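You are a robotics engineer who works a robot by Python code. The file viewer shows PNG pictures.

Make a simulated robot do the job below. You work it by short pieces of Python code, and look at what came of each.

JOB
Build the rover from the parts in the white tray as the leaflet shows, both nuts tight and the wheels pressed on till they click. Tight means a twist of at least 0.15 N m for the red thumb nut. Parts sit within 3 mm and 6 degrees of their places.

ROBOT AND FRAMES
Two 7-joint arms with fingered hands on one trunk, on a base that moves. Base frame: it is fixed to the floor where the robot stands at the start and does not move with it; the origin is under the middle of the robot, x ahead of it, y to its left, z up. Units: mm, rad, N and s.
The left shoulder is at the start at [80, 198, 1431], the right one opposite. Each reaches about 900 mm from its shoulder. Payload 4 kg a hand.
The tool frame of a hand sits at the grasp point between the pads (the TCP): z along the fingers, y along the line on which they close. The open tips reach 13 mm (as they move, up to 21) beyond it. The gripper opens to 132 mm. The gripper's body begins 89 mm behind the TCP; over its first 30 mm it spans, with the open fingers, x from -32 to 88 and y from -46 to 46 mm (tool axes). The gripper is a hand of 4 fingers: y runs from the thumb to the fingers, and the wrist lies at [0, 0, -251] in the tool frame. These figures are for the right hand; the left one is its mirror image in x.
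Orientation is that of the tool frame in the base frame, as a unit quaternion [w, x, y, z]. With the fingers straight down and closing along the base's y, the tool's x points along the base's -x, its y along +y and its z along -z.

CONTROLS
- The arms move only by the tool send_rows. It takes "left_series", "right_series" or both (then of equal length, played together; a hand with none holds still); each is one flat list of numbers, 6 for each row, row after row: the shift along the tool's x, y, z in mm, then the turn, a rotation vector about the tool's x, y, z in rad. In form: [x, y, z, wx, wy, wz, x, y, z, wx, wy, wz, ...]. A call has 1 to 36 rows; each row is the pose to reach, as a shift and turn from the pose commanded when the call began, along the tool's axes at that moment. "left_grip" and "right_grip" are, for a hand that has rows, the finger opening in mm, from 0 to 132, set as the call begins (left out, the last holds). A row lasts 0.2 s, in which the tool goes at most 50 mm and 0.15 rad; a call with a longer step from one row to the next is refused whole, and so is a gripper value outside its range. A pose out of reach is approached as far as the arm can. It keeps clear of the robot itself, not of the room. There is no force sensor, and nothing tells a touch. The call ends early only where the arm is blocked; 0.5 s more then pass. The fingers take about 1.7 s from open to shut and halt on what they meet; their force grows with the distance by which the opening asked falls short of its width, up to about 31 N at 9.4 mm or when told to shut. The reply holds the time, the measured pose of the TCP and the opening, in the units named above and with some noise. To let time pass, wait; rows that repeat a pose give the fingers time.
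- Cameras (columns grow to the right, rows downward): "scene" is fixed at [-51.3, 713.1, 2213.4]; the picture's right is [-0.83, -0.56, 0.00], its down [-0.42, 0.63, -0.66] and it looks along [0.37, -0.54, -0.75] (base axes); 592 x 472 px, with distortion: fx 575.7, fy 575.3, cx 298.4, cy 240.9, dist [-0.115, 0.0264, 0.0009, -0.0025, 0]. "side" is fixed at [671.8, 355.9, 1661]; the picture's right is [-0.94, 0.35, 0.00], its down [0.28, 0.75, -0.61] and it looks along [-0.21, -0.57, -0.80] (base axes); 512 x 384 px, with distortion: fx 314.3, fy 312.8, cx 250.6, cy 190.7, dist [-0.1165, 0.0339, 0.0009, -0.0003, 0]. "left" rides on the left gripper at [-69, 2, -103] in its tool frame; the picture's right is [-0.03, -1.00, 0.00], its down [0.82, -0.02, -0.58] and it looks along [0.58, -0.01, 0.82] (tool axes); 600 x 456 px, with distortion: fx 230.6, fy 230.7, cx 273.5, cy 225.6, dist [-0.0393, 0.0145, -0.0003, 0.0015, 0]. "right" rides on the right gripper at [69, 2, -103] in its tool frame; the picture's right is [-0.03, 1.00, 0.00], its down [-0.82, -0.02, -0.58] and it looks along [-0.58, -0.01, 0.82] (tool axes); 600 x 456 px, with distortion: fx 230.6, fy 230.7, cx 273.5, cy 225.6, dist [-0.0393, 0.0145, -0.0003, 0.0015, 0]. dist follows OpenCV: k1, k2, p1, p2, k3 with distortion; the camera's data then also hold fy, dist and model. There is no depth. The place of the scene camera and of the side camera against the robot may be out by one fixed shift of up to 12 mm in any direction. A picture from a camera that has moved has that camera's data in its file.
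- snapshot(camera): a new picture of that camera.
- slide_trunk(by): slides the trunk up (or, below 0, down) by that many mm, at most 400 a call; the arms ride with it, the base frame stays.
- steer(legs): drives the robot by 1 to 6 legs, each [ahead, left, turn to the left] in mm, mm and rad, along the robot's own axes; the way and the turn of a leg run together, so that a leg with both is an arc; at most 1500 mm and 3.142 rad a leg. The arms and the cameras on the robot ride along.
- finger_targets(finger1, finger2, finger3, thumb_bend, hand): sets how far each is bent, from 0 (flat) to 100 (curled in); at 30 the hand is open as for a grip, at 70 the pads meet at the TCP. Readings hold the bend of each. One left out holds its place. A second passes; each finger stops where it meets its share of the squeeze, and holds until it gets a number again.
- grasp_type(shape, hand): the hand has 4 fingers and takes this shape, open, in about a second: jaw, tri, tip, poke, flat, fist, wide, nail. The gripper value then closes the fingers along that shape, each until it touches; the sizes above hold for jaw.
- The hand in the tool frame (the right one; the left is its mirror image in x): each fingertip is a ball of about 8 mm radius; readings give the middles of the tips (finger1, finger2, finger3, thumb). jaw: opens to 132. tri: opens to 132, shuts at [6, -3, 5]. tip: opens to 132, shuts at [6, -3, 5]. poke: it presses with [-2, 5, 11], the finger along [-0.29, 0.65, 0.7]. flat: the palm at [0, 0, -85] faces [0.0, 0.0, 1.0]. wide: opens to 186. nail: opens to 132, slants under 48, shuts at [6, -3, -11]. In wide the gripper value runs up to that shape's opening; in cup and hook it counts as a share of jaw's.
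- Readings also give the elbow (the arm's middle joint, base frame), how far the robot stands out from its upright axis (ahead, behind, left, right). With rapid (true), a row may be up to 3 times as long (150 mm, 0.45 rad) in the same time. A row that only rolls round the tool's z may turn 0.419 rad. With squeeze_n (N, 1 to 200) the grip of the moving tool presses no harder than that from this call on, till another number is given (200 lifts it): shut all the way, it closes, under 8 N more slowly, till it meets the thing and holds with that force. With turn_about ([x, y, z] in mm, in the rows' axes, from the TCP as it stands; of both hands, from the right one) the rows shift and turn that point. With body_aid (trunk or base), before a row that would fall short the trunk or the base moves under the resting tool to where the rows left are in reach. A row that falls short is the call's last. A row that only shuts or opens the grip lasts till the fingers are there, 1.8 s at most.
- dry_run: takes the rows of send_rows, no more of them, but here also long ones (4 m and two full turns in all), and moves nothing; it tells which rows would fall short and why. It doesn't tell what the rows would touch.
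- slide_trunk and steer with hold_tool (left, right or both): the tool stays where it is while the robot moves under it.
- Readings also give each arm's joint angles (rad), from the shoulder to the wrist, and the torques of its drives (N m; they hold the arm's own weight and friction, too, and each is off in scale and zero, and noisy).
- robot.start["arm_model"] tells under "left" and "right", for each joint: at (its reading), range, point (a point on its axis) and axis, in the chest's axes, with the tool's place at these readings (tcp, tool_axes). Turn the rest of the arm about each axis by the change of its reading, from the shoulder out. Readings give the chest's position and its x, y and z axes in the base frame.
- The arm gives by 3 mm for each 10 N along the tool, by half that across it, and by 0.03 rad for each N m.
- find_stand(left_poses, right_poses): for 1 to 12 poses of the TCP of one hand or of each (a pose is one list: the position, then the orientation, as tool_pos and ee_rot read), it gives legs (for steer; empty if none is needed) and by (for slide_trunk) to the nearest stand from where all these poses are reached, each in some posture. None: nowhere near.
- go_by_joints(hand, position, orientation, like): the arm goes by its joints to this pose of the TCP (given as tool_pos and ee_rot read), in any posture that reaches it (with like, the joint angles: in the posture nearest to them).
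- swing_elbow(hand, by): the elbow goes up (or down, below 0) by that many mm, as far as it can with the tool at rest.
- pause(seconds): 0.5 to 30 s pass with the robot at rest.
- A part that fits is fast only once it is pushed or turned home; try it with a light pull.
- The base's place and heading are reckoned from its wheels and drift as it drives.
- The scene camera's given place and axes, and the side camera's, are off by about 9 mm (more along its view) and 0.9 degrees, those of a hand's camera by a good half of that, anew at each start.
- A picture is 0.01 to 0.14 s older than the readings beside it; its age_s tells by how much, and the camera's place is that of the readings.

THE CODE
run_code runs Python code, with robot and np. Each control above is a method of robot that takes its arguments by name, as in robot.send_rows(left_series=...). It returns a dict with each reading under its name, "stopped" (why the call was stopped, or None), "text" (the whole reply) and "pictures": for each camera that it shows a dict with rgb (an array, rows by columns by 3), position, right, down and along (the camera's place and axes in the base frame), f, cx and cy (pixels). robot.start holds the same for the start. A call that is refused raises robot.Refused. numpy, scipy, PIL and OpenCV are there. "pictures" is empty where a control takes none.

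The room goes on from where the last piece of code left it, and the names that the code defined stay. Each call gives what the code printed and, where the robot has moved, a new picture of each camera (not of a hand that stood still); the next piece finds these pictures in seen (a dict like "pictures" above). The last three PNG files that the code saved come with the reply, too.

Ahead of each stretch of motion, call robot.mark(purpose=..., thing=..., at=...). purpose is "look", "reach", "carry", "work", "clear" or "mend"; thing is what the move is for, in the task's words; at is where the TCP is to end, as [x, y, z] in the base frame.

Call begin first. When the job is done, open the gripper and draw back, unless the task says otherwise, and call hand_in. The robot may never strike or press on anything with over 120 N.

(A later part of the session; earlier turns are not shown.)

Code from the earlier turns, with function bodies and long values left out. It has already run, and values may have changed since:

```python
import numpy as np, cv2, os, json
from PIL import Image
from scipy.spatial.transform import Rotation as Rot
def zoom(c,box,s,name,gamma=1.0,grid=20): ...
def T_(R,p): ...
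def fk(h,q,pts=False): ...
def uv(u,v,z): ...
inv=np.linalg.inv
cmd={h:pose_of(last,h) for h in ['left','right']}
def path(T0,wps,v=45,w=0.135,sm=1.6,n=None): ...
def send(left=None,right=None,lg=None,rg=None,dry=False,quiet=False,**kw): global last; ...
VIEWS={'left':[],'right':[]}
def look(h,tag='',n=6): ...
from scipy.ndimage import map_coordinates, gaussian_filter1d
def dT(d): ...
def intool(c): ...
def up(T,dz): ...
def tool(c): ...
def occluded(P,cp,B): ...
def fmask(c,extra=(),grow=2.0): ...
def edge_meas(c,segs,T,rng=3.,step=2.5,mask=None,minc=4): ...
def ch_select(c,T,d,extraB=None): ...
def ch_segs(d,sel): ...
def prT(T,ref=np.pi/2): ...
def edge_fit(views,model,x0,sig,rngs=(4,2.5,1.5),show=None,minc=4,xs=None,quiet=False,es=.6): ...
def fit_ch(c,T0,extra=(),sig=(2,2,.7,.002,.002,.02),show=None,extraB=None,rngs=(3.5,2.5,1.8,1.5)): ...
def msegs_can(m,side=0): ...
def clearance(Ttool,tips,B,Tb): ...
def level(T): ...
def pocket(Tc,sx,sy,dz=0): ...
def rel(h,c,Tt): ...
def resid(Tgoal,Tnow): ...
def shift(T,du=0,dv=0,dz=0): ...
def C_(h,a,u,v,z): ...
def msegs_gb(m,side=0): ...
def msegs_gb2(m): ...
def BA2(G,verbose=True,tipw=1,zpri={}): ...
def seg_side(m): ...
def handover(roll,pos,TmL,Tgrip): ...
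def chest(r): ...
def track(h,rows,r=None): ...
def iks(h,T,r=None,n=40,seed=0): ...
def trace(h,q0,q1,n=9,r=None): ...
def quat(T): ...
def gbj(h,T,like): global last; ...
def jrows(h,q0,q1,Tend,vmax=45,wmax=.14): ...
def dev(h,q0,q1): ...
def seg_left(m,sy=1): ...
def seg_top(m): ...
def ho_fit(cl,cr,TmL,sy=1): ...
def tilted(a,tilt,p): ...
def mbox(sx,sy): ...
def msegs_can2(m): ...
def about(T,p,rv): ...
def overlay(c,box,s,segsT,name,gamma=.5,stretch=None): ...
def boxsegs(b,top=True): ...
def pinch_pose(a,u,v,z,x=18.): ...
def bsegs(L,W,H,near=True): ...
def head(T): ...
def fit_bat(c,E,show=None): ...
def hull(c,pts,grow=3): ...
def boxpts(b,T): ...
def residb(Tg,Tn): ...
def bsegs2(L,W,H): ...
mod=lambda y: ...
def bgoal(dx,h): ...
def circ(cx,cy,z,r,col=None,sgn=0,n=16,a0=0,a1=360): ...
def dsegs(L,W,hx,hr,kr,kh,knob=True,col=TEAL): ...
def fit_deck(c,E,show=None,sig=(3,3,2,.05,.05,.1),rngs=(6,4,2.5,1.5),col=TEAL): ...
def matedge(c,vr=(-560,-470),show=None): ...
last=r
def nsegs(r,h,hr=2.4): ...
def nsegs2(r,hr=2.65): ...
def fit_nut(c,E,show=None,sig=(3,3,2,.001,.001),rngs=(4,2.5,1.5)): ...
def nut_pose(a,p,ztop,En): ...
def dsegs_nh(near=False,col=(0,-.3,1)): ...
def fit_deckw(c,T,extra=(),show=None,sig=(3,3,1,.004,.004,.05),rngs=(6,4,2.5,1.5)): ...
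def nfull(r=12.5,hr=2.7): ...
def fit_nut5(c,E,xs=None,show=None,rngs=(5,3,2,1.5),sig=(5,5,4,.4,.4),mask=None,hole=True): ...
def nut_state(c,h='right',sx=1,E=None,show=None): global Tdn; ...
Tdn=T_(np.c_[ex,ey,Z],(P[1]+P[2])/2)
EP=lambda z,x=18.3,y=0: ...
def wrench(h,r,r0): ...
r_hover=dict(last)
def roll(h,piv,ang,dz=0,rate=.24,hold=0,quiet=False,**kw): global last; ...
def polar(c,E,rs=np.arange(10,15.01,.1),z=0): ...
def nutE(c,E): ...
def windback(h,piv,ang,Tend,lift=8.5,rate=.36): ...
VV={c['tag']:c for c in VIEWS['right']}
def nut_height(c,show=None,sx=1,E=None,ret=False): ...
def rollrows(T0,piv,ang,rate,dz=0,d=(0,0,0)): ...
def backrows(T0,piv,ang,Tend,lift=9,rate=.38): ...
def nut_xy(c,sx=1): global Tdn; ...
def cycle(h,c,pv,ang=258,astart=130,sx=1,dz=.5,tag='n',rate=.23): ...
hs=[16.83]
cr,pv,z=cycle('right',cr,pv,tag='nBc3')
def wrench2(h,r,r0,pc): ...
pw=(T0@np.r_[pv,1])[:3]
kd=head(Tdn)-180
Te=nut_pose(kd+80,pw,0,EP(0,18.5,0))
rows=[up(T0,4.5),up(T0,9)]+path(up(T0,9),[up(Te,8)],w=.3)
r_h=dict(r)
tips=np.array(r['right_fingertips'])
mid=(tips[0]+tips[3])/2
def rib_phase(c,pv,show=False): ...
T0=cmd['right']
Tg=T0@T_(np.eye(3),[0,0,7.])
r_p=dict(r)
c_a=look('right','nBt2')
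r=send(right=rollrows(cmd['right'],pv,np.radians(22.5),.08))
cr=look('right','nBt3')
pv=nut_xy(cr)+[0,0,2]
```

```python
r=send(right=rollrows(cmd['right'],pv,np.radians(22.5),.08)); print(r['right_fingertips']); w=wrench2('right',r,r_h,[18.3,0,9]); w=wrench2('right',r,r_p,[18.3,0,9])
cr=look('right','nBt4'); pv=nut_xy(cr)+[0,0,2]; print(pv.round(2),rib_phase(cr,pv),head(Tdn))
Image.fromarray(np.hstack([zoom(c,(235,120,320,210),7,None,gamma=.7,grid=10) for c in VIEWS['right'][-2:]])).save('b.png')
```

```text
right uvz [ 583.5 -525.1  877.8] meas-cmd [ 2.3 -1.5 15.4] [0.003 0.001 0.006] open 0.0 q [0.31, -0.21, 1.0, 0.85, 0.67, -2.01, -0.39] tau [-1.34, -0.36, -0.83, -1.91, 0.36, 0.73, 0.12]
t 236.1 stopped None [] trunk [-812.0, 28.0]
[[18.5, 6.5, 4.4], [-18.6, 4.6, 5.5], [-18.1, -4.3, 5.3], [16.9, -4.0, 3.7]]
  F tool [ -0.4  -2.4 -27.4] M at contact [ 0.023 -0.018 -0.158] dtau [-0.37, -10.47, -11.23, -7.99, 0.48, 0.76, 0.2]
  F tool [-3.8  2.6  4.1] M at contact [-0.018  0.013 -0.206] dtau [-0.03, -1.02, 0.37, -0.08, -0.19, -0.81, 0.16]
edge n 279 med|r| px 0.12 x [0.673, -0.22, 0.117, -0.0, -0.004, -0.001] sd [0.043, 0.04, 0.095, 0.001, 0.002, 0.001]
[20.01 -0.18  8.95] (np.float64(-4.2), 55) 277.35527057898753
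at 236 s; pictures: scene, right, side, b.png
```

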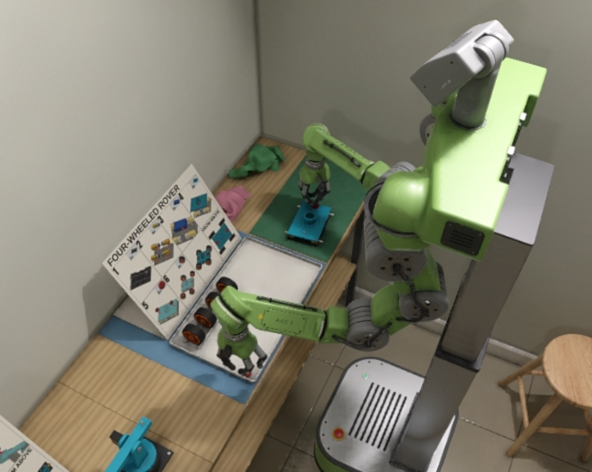

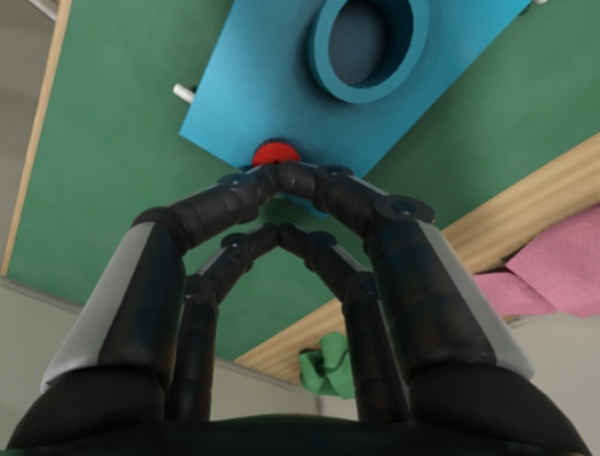

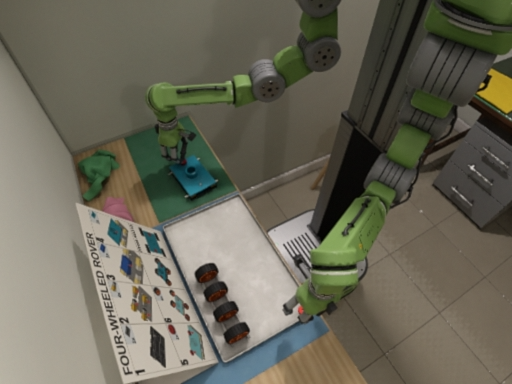

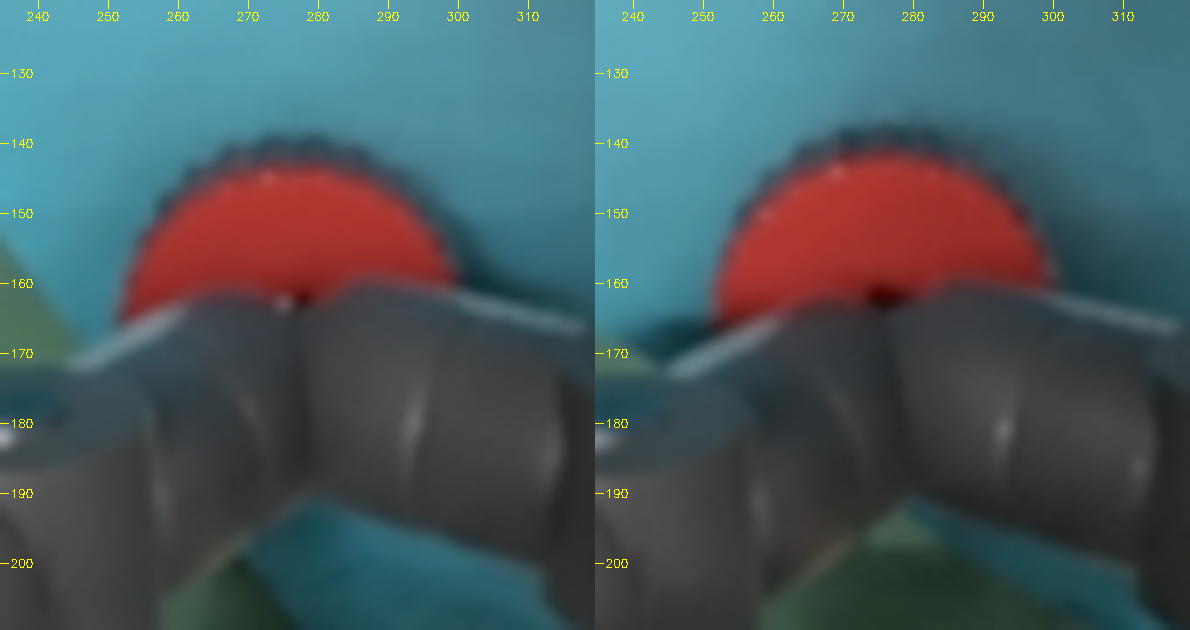

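```python
T0=cmd['right']; Tmeas=tool(cr); pw=(Tmeas@np.r_[pv,1])[:3]; kd=head(Tdn)-180
Te=nut_pose(kd+80,pw,0,EP(0,18.5,0)); Te[2,3]=T0[2,3]+22.5; Te[:2,3]+=-.5*uv(1,0,0)[:2]
r=send(right=[up(T0,6),up(T0,14),up(T0,21)],quiet=True)
r=send(right=path(cmd['right'],[Te],w=.14),rg=4); print(r['right_fingertips']); r_h=dict(r)
cr=look('right','nBt5'); pv=nut_xy(cr)+[0,0,2]; print(pv.round(2),rib_phase(cr,pv))
tips=np.array(r['right_fingertips']); mid=(tips[0]+tips[3])/2
T0=cmd['right']; Tg=T0@T_(np.eye(3),[pv[0]-mid[0],pv[1]-mid[1],pv[2]-12+3+16.])
r=send(right=path(T0,[(up(Tg,19.5),4),(Tg,4)])); print(r['right_fingertips']); w=wrench2('right',r,r_h,[18.5,0,10]); r_p=dict(r)
cr=look('right','nBt6'); pv=nut_xy(cr)+[0,0,2]; print(pv.round(2),rib_phase(cr,pv))
Image.fromarray(np.hstack([zoom(c,(235,120,320,210),7,None,gamma=.7,grid=10) for c in VIEWS['right'][-2:]])).save('b.png')
```

```text
right uvz [ 588.4 -511.4  884.8] meas-cmd [ 0.6 -0.6 -0.1] [ 0.002 -0.004  0.002] open 3.0 q [0.28, -0.22, 0.96, 0.94, 0.7, -2.07, -1.1] tau [-1.33, 10.53, 10.52, 5.83, 0.04, -0.16, 0.0]
t 239.2 stopped None [] trunk [-812.0, 28.0]
[[18.5, 10.2, 5.2], [-18.3, 9.6, 5.3], [-18.1, -9.6, 4.9], [18.5, -10.6, 4.9]]
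edge n 309 med|r| px 0.14 x [0.057, -0.255, 0.162, -0.004, 0.007, 0.002] sd [0.047, 0.025, 0.076, 0.001, 0.001, 0.001]
[18.21  0.47 15.67] (np.float64(-0.8), 105)
right uvz [ 588.7 -514.1  876.5] meas-cmd [ 0.6 -4.  14.3] [-0.014  0.005  0.   ] open 8.4 q [0.27, -0.18, 0.92, 0.91, 0.67, -2.04, -1.12] tau [-3.7, -0.93, -1.29, -1.65, 2.59, 1.8, 0.07]
t 241.3 stopped None [] trunk [-812.0, 28.0]
[[18.5, 4.5, 1.6], [-18.5, 6.2, 2.7], [-17.9, -5.9, 3.0], [19.0, -6.8, 2.6]]
  F tool [  3.2  -7.9 -28.4] M at contact [0.052 0.028 0.07 ] dtau [-2.37, -11.46, -11.81, -7.48, 2.55, 1.96, 0.07]
edge n 322 med|r| px 0.16 x [0.061, 0.861, -0.532, -0.002, 0.002, -0.0] sd [0.044, 0.024, 0.066, 0.001, 0.001, 0.001]
[19.09  2.84  7.8 ] (np.float64(-1.1), 121)
at 241 s; pictures: scene, right, side, b.png
```

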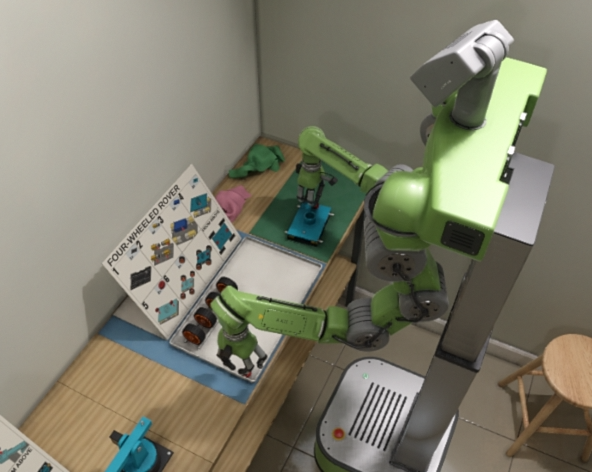

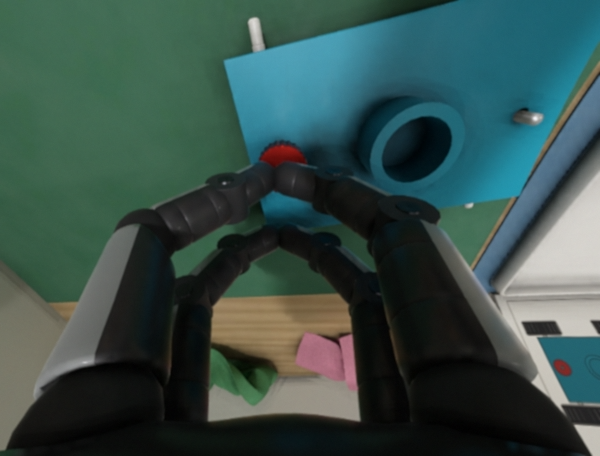

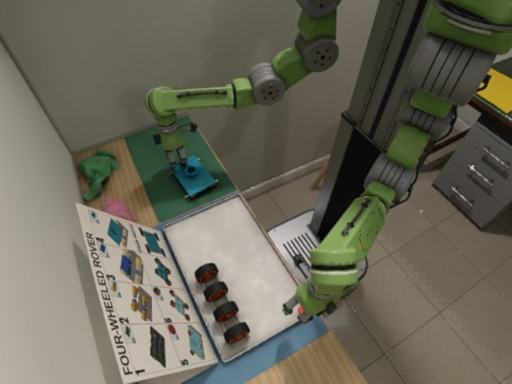

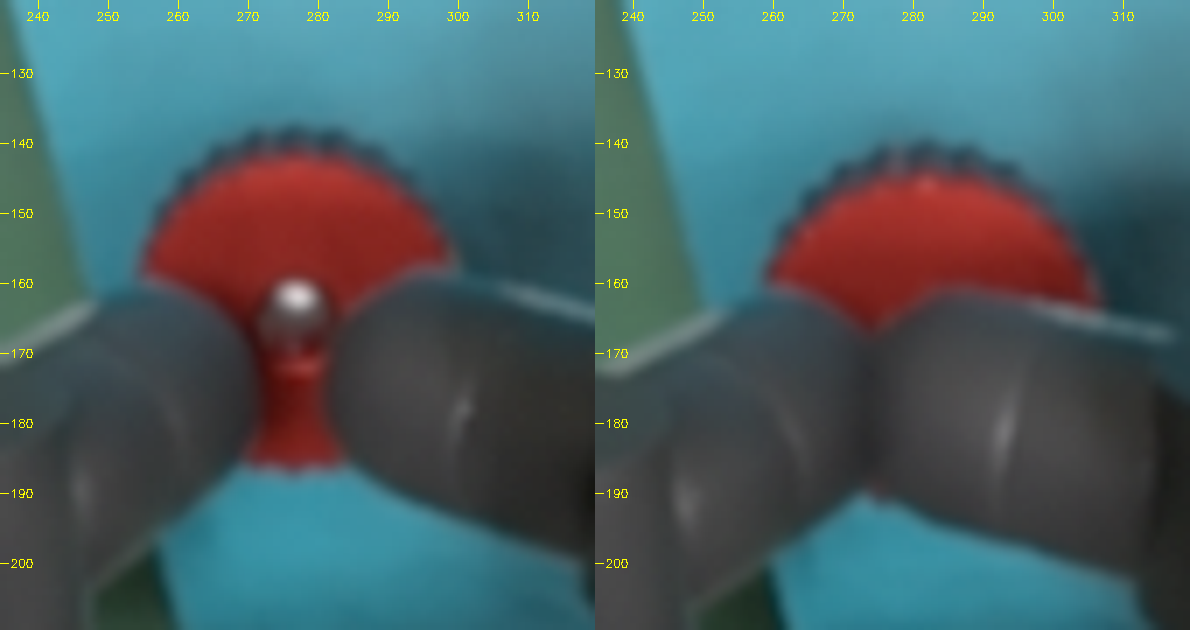

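```python
T0=cmd['right']; pw=(Tdn@np.array([60.15,.3,15.1,1]))[:3]; kd=head(Tdn)-180
r=send(right=[up(T0,6),up(T0,14),up(T0,21)],quiet=True)
Te=nut_pose(kd+38,pw,pw[2],EP(0.3,18.4,0))
r=send(right=path(cmd['right'],[(up(Te,14),6)],w=.14),rg=33,quiet=True)
c_=look('right','nBt7'); pv=nut_xy(c_)+[0,0,1.9]; print(pv.round(2),last['right_fingertips'])
T0=cmd['right']; Tg=T0@T_(np.eye(3),[pv[0]-18.4,pv[1],pv[2]-0.3])
r=send(right=path(T0,[(Tg,6)])); print(r['right_fingertips']); r_h=dict(r)
cr=look('right','nBt8'); pv=nut_xy(cr)+[0,0,1.9]; print(pv.round(2),rib_phase(cr,pv)); print(nutE(cr,EP(pv[2],pv[0],pv[1]))[:3,3].round(2))
zoom(cr,(200,100,360,260),5,'b.png',gamma=.8);
```

```text
edge n 288 med|r| px 0.12 x [-0.894, 0.785, 1.25, 0.008, -0.007, -0.004] sd [0.037, 0.038, 0.093, 0.001, 0.002, 0.001]
[18.91  0.11 13.33] [[17.6, 23.7, 5.1], [-18.4, 26.1, 5.2], [-17.9, -24.0, 4.5], [19.4, -25.3, 5.0]]
right uvz [ 583.5 -522.   870.2] meas-cmd [0.  0.5 0.1] [-0.004  0.002  0.005] open 34.5 q [0.3, -0.23, 1.01, 0.84, 0.65, -1.98, -0.45] tau [-0.48, 9.57, 10.94, 6.45, -0.09, 0.0, -0.08]
t 245.2 stopped None [] trunk [-812.0, 28.0]
[[17.6, 23.7, 5.1], [-18.4, 26.1, 5.2], [-17.9, -24.0, 4.5], [19.4, -25.3, 5.0]]
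edge n 280 med|r| px 0.12 x [0.264, -1.101, -1.779, -0.001, -0.003, 0.003] sd [0.039, 0.037, 0.081, 0.001, 0.002, 0.001]
[18.6  -0.76  0.73] (np.float64(-6.0), 80)
[18.74 -0.52  0.58]
at 245 s; pictures: scene, right, side, b.png
```

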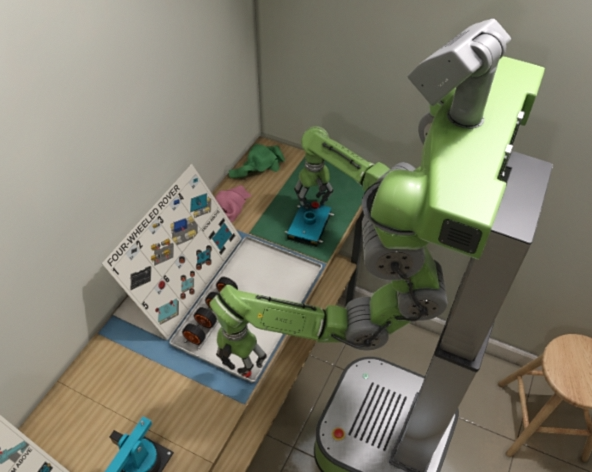

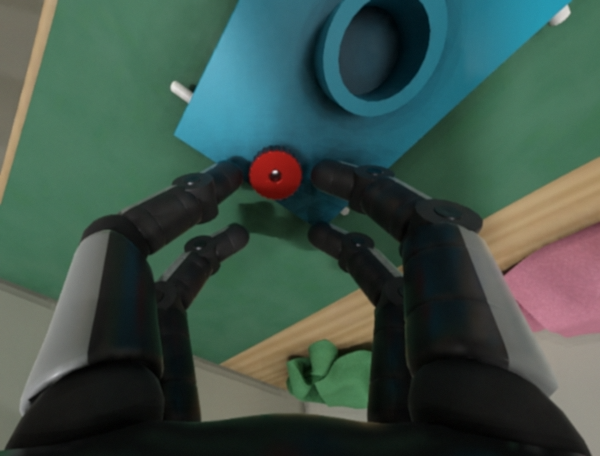

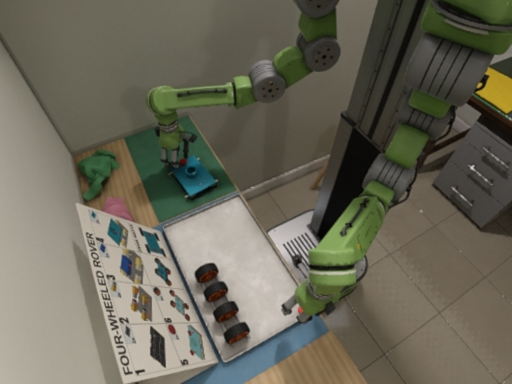

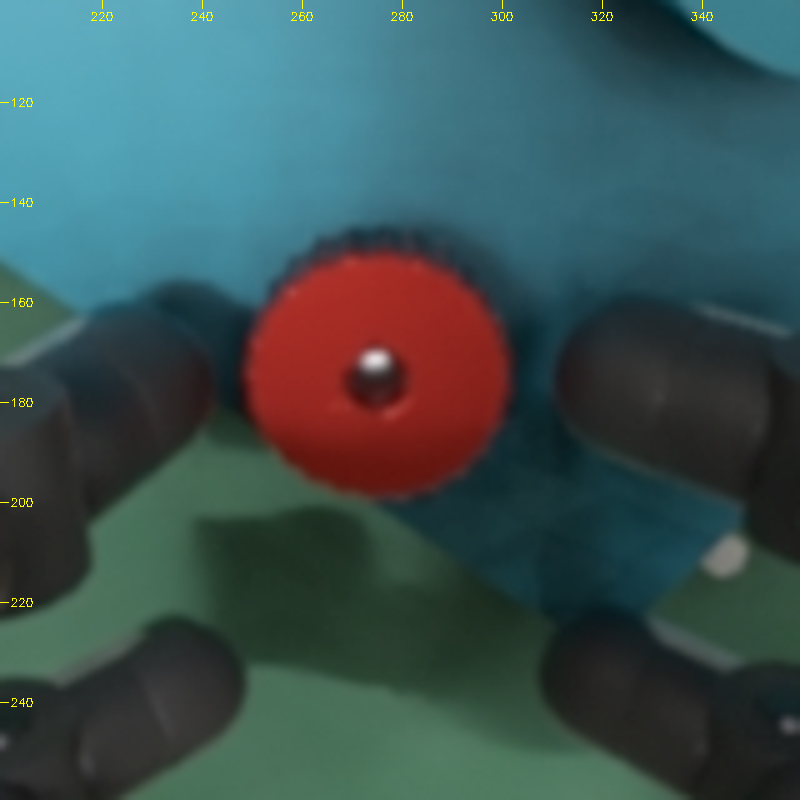

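```python
T0=cmd['right']
r=send(right=[T0],rg=0,squeeze_n=24); print(r['right_fingertips'],r['right_bend']); w=wrench2('right',r,r_h,[18.5,0,4]); r_p=dict(r)
c_a=look('right','nBt9'); pv=nut_xy(c_a)+[0,0,1.9]; print(pv.round(2),rib_phase(c_a,pv),head(Tdn))
Image.fromarray(np.hstack([zoom(c,(225,120,330,250),6,None,gamma=.7,grid=10) for c in VIEWS['right'][-2:]])).save('b.png')
```

```text
right uvz [ 583.6 -522.4  869.9] meas-cmd [ 0.2  0.2 -0.2] [-0.004  0.002  0.005] open 21.8 q [0.3, -0.23, 1.01, 0.84, 0.64, -1.98, -0.45] tau [-0.24, 10.18, 10.53, 5.8, -0.12, -0.02, -0.08]
t 246.3 stopped None [] trunk [-812.0, 28.0]
[[17.7, 20.0, 5.1], [-18.2, 10.5, 5.1], [-17.8, -14.0, 5.3], [19.1, -21.9, 5.3]] [63.0, 68.0, 67.0, 61.0]
  F tool [ 0.6  0.1 -1.3] M at contact [-0.002 -0.018 -0.001] dtau [0.24, 0.61, -0.41, -0.65, -0.03, -0.02, 0.0]
edge n 286 med|r| px 0.11 x [0.026, 0.169, 0.047, 0.0, 0.0, -0.0] sd [0.041, 0.038, 0.083, 0.001, 0.002, 0.001]
[18.92 -0.5   0.39] (np.float64(-6.1), 59) 277.35936346829044
at 247 s; pictures: scene, right, side, b.png
```

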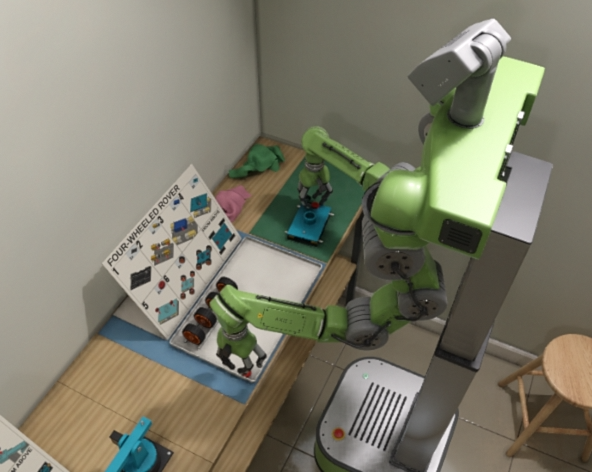

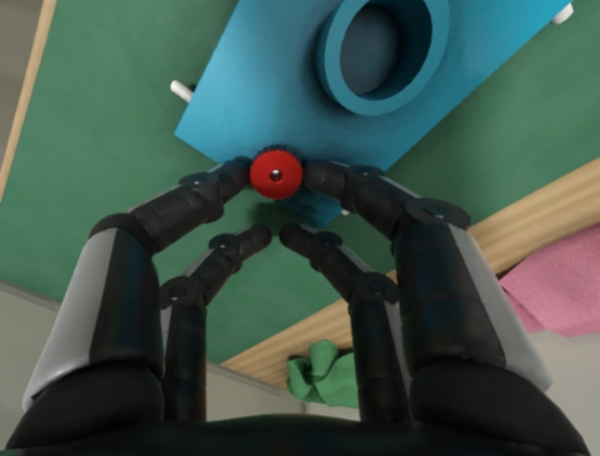

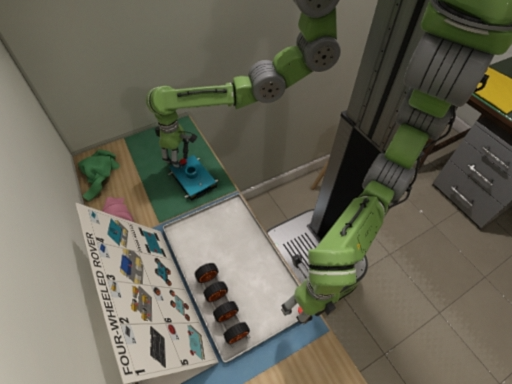

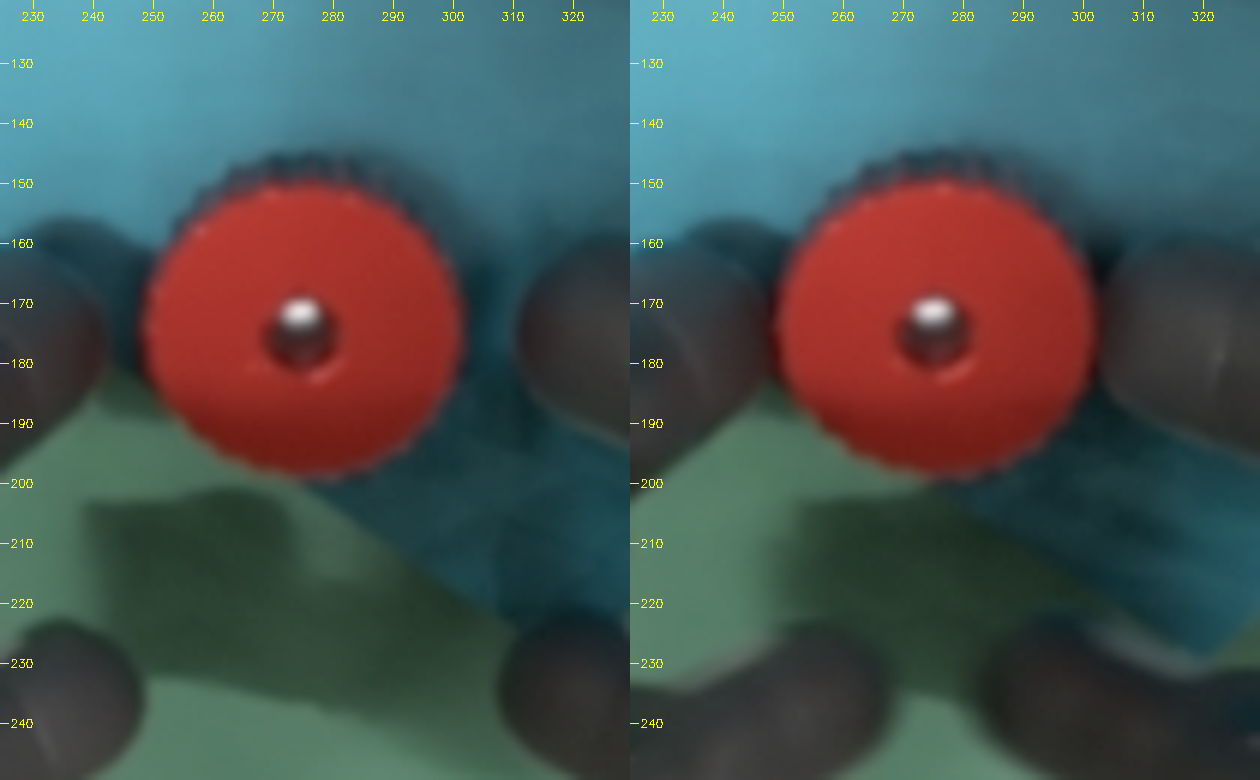

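```python
T0=cmd['right']
r=send(right=[T0,T0,up(T0,-1),up(T0,-2)]); print(r['right_fingertips'],r['right_bend']); w=wrench2('right',r,r_h,[18.5,0,4]); r_p=dict(r)
c_a=look('right','nBt9'); pv=nut_xy(c_a)+[0,0,1.9]; print(pv.round(2),rib_phase(c_a,pv),head(Tdn))
Image.fromarray(np.hstack([zoom(c,(225,120,330,250),6,None,gamma=.7,grid=10) for c in VIEWS['right'][-2:]])).save('b.png')
```

```text
right uvz [ 584.2 -523.1  869.7] meas-cmd [ 0.8 -0.6  1.6] [-0.004  0.002  0.009] open 14.7 q [0.3, -0.23, 1.0, 0.84, 0.64, -1.97, -0.46] tau [0.04, 9.86, 10.36, 5.42, -0.28, -0.05, 0.09]
t 248.2 stopped None [] trunk [-812.0, 28.0]
[[18.3, 17.1, 4.1], [-18.5, 3.5, 5.1], [-18.0, -5.6, 4.9], [17.4, -18.6, 4.3]] [65.0, 72.0, 71.0, 62.0]
  F tool [ 0.5  0.6 -1.9] M at contact [-0.008 -0.018 -0.18 ] dtau [0.52, 0.29, -0.58, -1.03, -0.19, -0.05, 0.17]
edge n 287 med|r| px 0.13 x [0.391, 0.187, 0.884, 0.001, 0.0, -0.001] sd [0.04, 0.039, 0.082, 0.001, 0.002, 0.001]
[18.82 -0.75 -0.84] (np.float64(-7.2), 61) 277.2893805189961
at 248 s; pictures: scene, right, side, b.png
```

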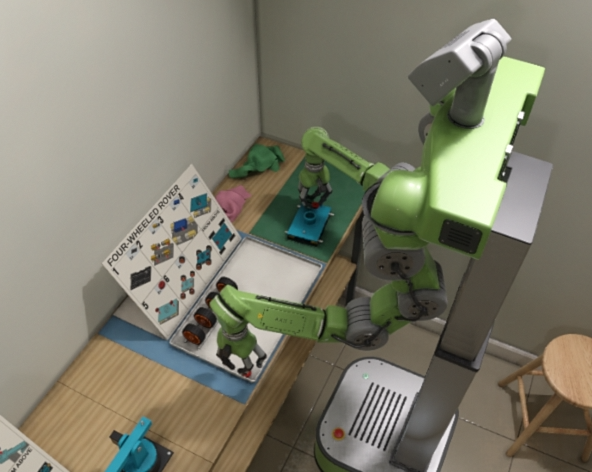

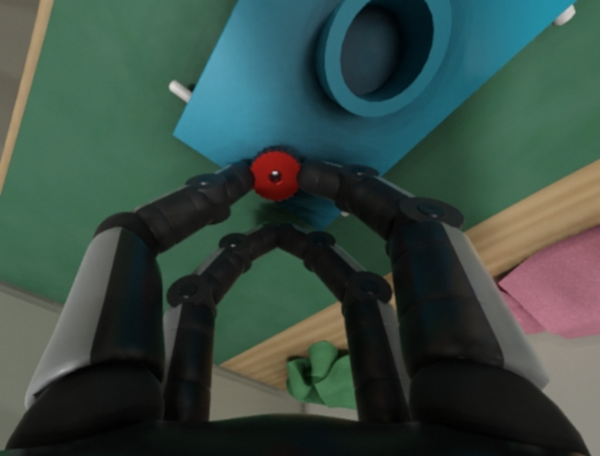

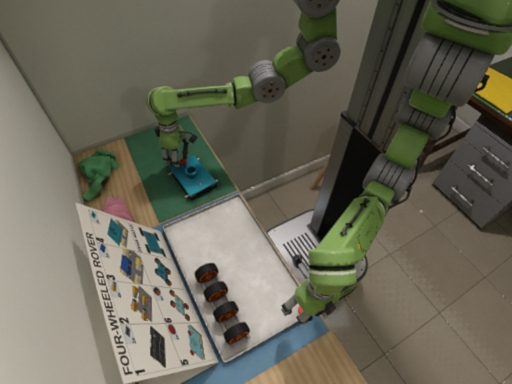

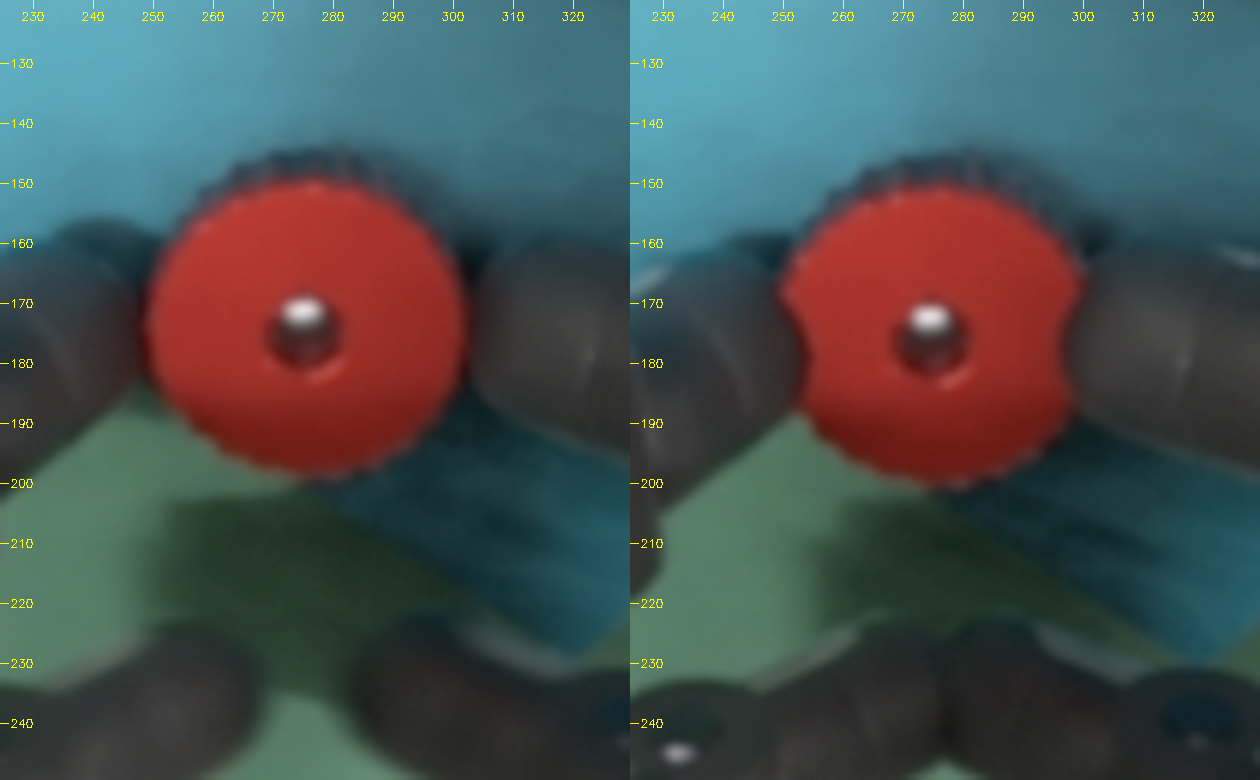

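```python
r=send(right=rollrows(cmd['right'],pv,np.radians(18),.07,dz=1.5)); print(r['right_fingertips']); w=wrench2('right',r,r_h,[18.5,0,4])
cr=look('right','nBt10'); pv=nut_xy(cr)+[0,0,1.9]; print(pv.round(2),rib_phase(cr,pv),head(Tdn))
Image.fromarray(np.hstack([zoom(c,(225,120,330,250),6,None,gamma=.7,grid=10) for c in VIEWS['right'][-2:]])).save('b.png')
```

```text
right uvz [ 579.5 -527.6  868.1] meas-cmd [ 0.7 -1.4  1.5] [0.006 0.001 0.003] open 14.7 q [0.32, -0.25, 1.04, 0.81, 0.64, -1.96, -0.16] tau [-1.01, 7.2, 8.72, 4.59, 0.09, -0.35, 0.03]
t 249.8 stopped None [] trunk [-812.0, 28.0]
[[18.3, 17.1, 4.1], [-18.5, 3.5, 5.1], [-18.0, -5.6, 4.9], [17.4, -18.6, 4.3]]
  F tool [-2.8  1.3 -2.9] M at contact [-0.014  0.004 -0.132] dtau [-0.53, -2.37, -2.22, -1.86, 0.18, -0.35, 0.11]
edge n 246 med|r| px 0.1 x [-0.459, -0.037, -0.538, -0.001, 0.003, -0.003] sd [0.046, 0.033, 0.083, 0.001, 0.002, 0.001]
[20.21 -0.61 -0.98] (np.float64(-1.7), 106) 277.14612128699855
at 250 s; pictures: scene, right, side, b.png
```

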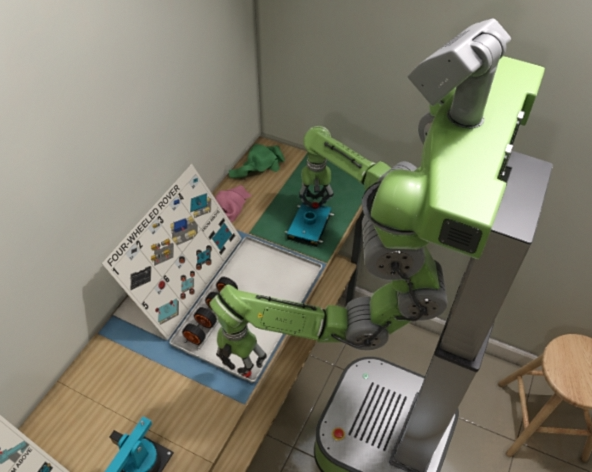

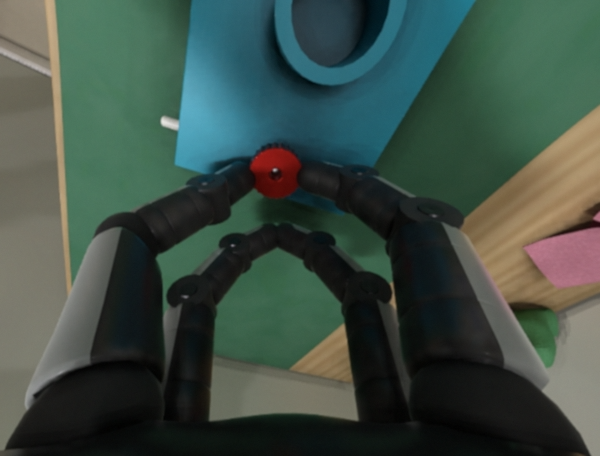

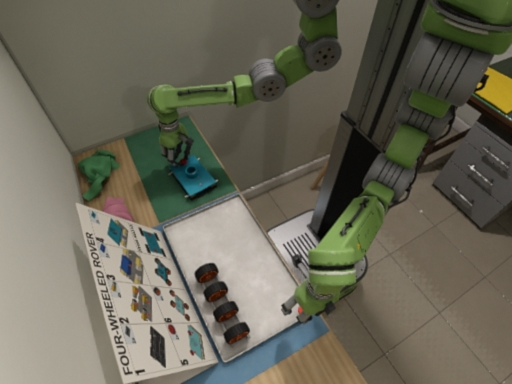

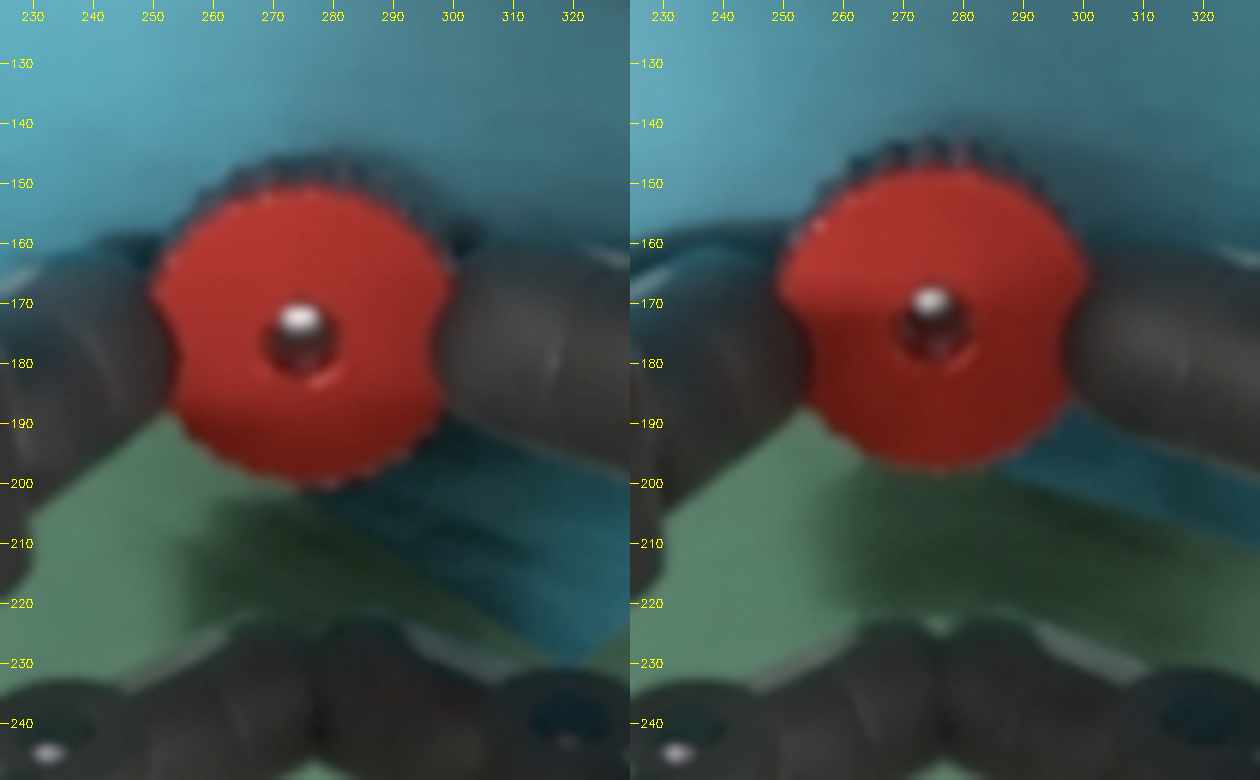

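```python
def nutE_l(c,E):
    x=edge_fit([(intool(c),fmask(c,grow=-1.5))],lambda y,j:(nfull(),E@dT([y[0],y[1],y[2],0,0,0])),np.zeros(3),(3,3,1),minc=3,rngs=(4,2,1.5),quiet=True); return E@dT([x[0],x[1],x[2],0,0,0])
def rib_far(c,E,a0,a1):
    E=nutE_l(c,E); p=polar(c,E,rs=np.arange(12.0,13.01,.2)); lum=p.mean(2).mean(0); an=np.arange(-180,180,1.); d=(an-(a0+a1)/2+180)%360-180; m=np.abs(d)<=(a1-a0)/2
    A=np.c_[np.cos(24*np.radians(an[m])),np.sin(24*np.radians(an[m])),np.ones(m.sum()),d[m],d[m]**2]; k=np.linalg.lstsq(A,lum[m],rcond=None)[0]; z=-(k[0]+1j*k[1])
    return round(float(np.degrees(np.angle(z))/24),1),round(float(abs(z)),1),p
ims=[]
for c,E in zip(VIEWS['right'][-4:],[EP(.6,18.7,-.5),EP(.4,18.9,-.5),EP(-.8,18.8,-.7),EP(-1,20.2,-.6)]):
    Tt=inv(level(Tdn))@tool(c); print(c['tag'],'yaw',round(head(tool(c)),2),[rib_far(c,E,a,b)[:2] for a,b in [(120,160),(150,190),(195,235)]])
    E=nutE_l(c,E); p=polar(c,E,rs=np.arange(11,14.01,.06)); p=np.roll(p,180,1)[:,110:250]; lum=p.mean(2); hp=lum-gaussian_filter1d(lum,6,axis=1)
    ims.append(cv2.resize(np.vstack([np.clip(p*1.5,0,255),np.repeat(np.clip(128+hp*20,0,255)[:,:,None],3,2)]).astype(np.uint8),None,fx=9,fy=2))
Image.fromarray(np.vstack(ims)).save('a.png')
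```

```text
nBt8 yaw 135.72 [(-3.3, 2.4), (-1.1, 1.5), (2.5, 2.0)]
nBt9 yaw 135.71 [(-4.6, 3.9), (-0.9, 1.6), (3.2, 2.3)]
nBt9 yaw 135.87 [(-5.6, 4.8), (-0.9, 1.6), (1.3, 3.0)]
nBt10 yaw 117.6 [(0.6, 5.9), (-7.3, 1.8), (6.6, 0.6)]
at 250 s; pictures: a.png
```

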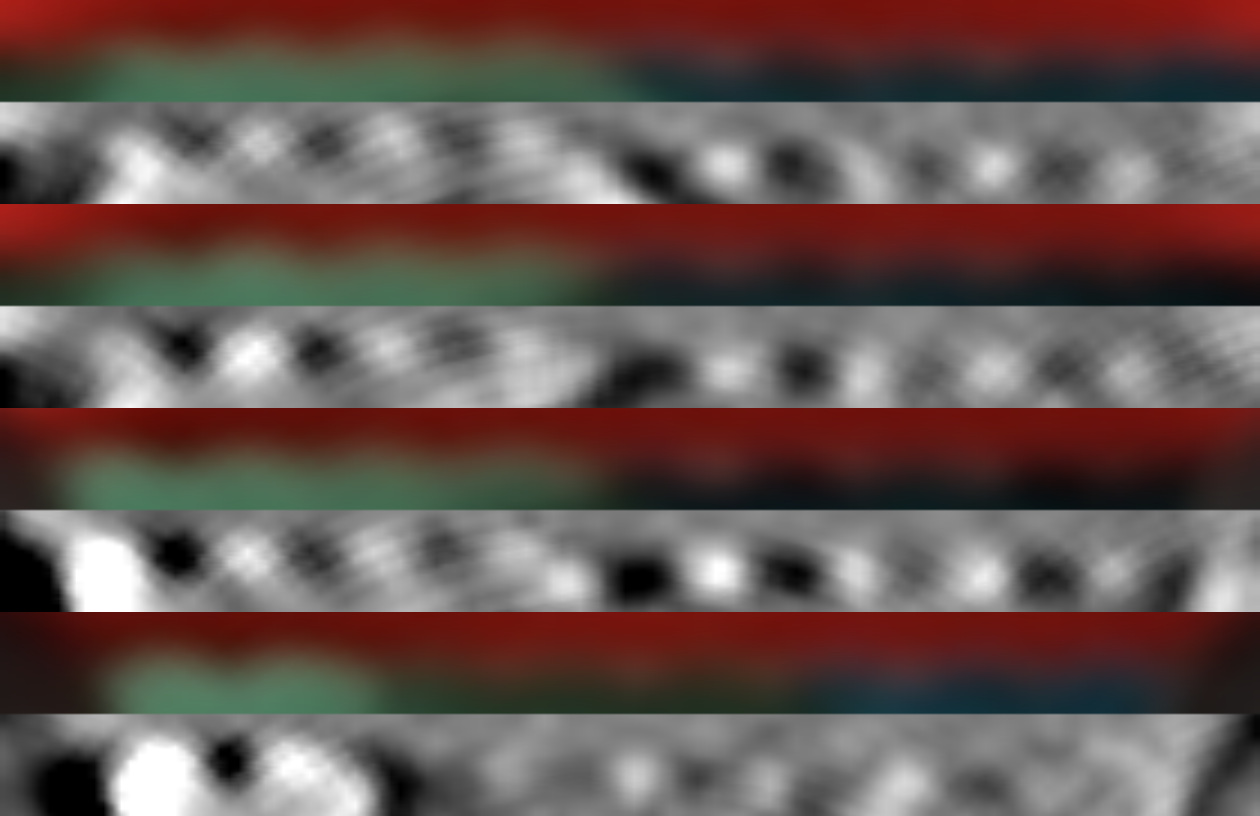

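```python
T0=cmd['right']; d=T0[:3,:3]@np.array([1.8,0,0])
rows=[T0,T0]+rollrows(T0,pv,np.radians(30),.08,d=d)
r=send(right=rows,squeeze_n=200); print(r['right_fingertips']); w=wrench2('right',r,r_h,[18.5,0,4])
cr=look('right','nBt11'); pv=nut_xy(cr)+[0,0,1.9]; E=EP(pv[2],pv[0],pv[1]); print(pv.round(2),rib_phase(cr,pv),head(Tdn),round(head(tool(cr)),2),[rib_far(cr,E,a,b)[:2] for a,b in [(120,160),(150,190),(195,235)]])
nut_height(cr); nut_height(VIEWS['right'][-2]); nut_height(VIEWS['right'][-5])
Image.fromarray(np.hstack([zoom(c,(225,120,330,250),6,None,gamma=.7,grid=10) for c in VIEWS['right'][-2:]])).save('b.png')
```

```text
right uvz [ 567.5 -529.4  868. ] meas-cmd [-0.4 -2.2  1.4] [-0.003 -0.003  0.007] open 14.8 q [0.33, -0.31, 1.09, 0.82, 0.63, -1.94, 0.34] tau [-2.09, 7.36, 9.46, 4.48, 1.01, 0.34, 0.18]
t 252.6 stopped None [] trunk [-812.0, 28.0]
[[18.3, 17.1, 4.1], [-18.5, 3.5, 5.1], [-18.0, -5.6, 4.9], [17.3, -16.9, 3.0]]
  F tool [-5.   0.6 -3.2] M at contact [-0.008  0.    -0.272] dtau [-1.61, -2.21, -1.48, -1.97, 1.1, 0.34, 0.26]
edge n 221 med|r| px 0.12 x [-1.769, -0.05, 0.254, -0.005, 0.002, -0.013] sd [0.062, 0.03, 0.08, 0.001, 0.002, 0.001]
[21.71  0.09 -1.79] (np.float64(6.4), 48) 276.40039621573993 87.77 [(5.4, 7.1), (7.5, 1.3), (-2.7, 1.7)]
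nBt11 tcp above deck 13.52 nut top 13.81 lat -0.1 scale 0.017
nBt10 tcp above deck 14.13 nut top 14.31 lat -0.12 scale 0.008
nBt8 tcp above deck 16.01 nut top 14.53 lat -0.17 scale 0.008
at 253 s; pictures: scene, right, side, b.png
```

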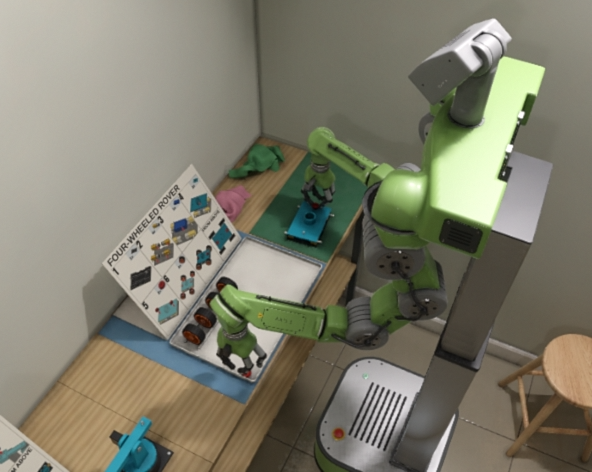

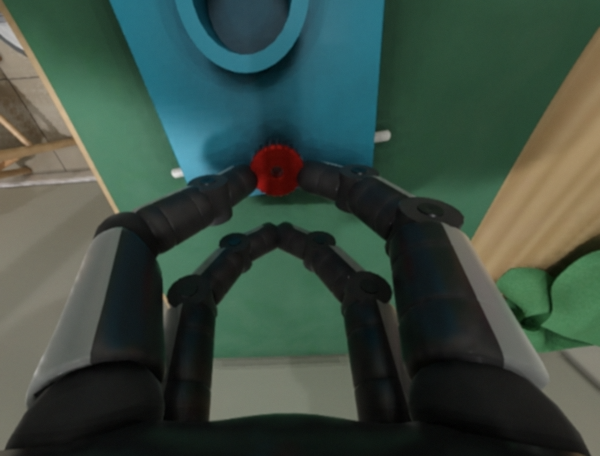

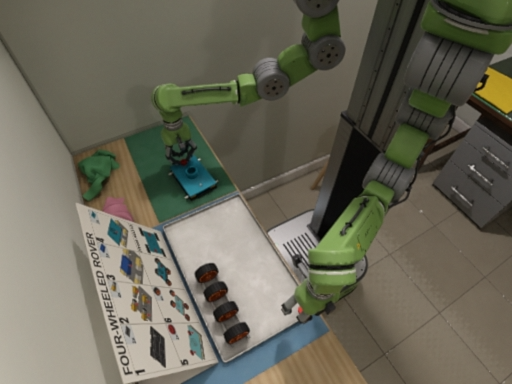

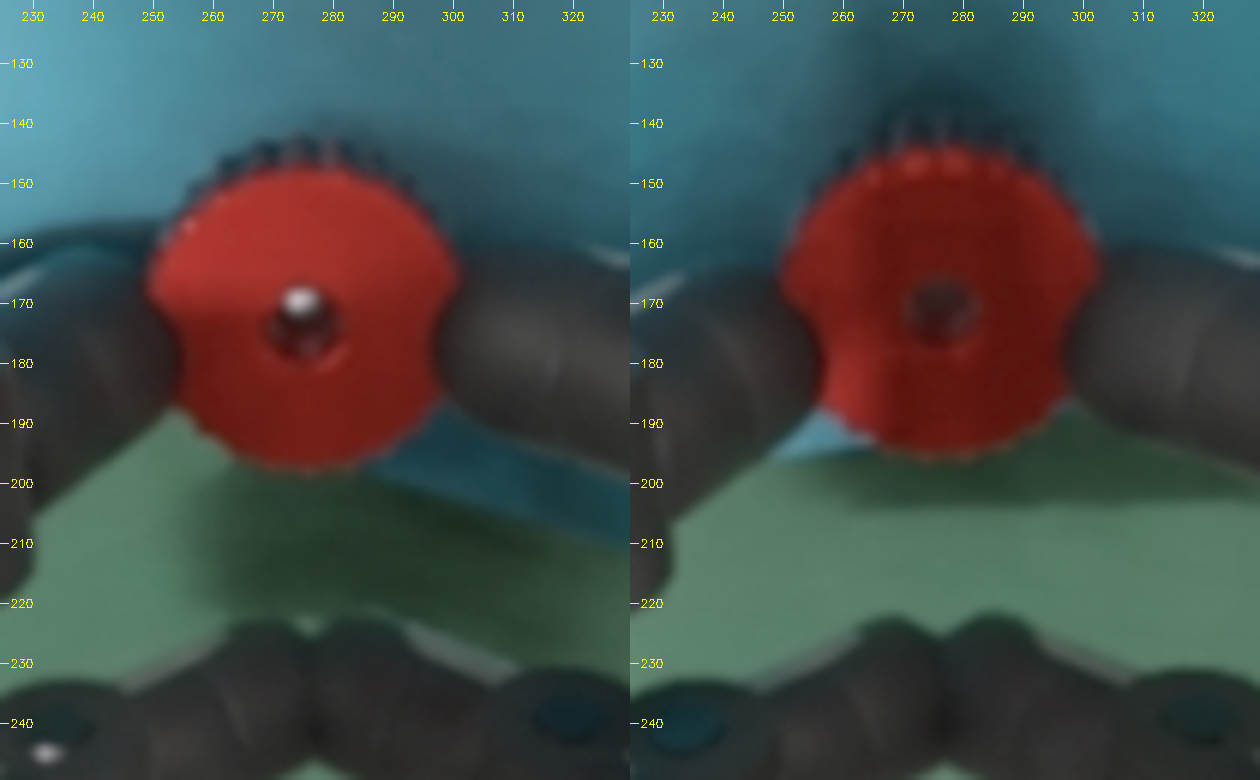

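```python
T0=cmd['right']; d=T0[:3,:3]@np.array([1.2,0,0])
r=send(right=rollrows(T0,pv,np.radians(15),.08,d=d)); print(r['right_fingertips']); w=wrench2('right',r,r_h,[21.5,0,4])
cr=look('right','nBt12'); pv=nut_xy(cr)+[0,0,1.9]; E=EP(pv[2],pv[0],pv[1]); print(pv.round(2),rib_phase(cr,pv),head(Tdn),round(head(tool(cr)),2),[rib_far(cr,E,a,b)[:2] for a,b in [(120,160),(150,190),(195,235)]])
Image.fromarray(np.hstack([zoom(c,(225,120,330,250),6,None,gamma=.7,grid=10) for c in VIEWS['right'][-2:]])).save('b.png')
```

```text
right uvz [ 561.7 -527.9  866.9] meas-cmd [-0.6 -2.9  0.3] [-0.002  0.003  0.009] open 15.0 q [0.33, -0.34, 1.13, 0.8, 0.62, -1.94, 0.6] tau [-2.2, 8.02, 9.1, 4.87, 1.0, 0.57, 0.23]
t 254.1 stopped None [] trunk [-812.0, 28.0]
[[18.3, 15.9, 3.2], [-18.5, 3.5, 5.1], [-18.0, -5.6, 4.9], [17.3, -16.9, 3.0]]
  F tool [-4.8  0.5 -3.8] M at contact [-0.008  0.01  -0.32 ] dtau [-1.72, -1.55, -1.84, -1.58, 1.09, 0.57, 0.31]
edge n 240 med|r| px 0.12 x [-1.594, 0.301, -0.652, -0.002, -0.001, -0.02] sd [0.057, 0.039, 0.093, 0.001, 0.002, 0.001]
[22.37 -0.16 -1.92] (np.float64(-5.7), 53) 275.229804019111 72.91 [(5.5, 2.0), (4.2, 1.2), (1.8, 1.3)]
at 254 s; pictures: scene, right, side, b.png
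```

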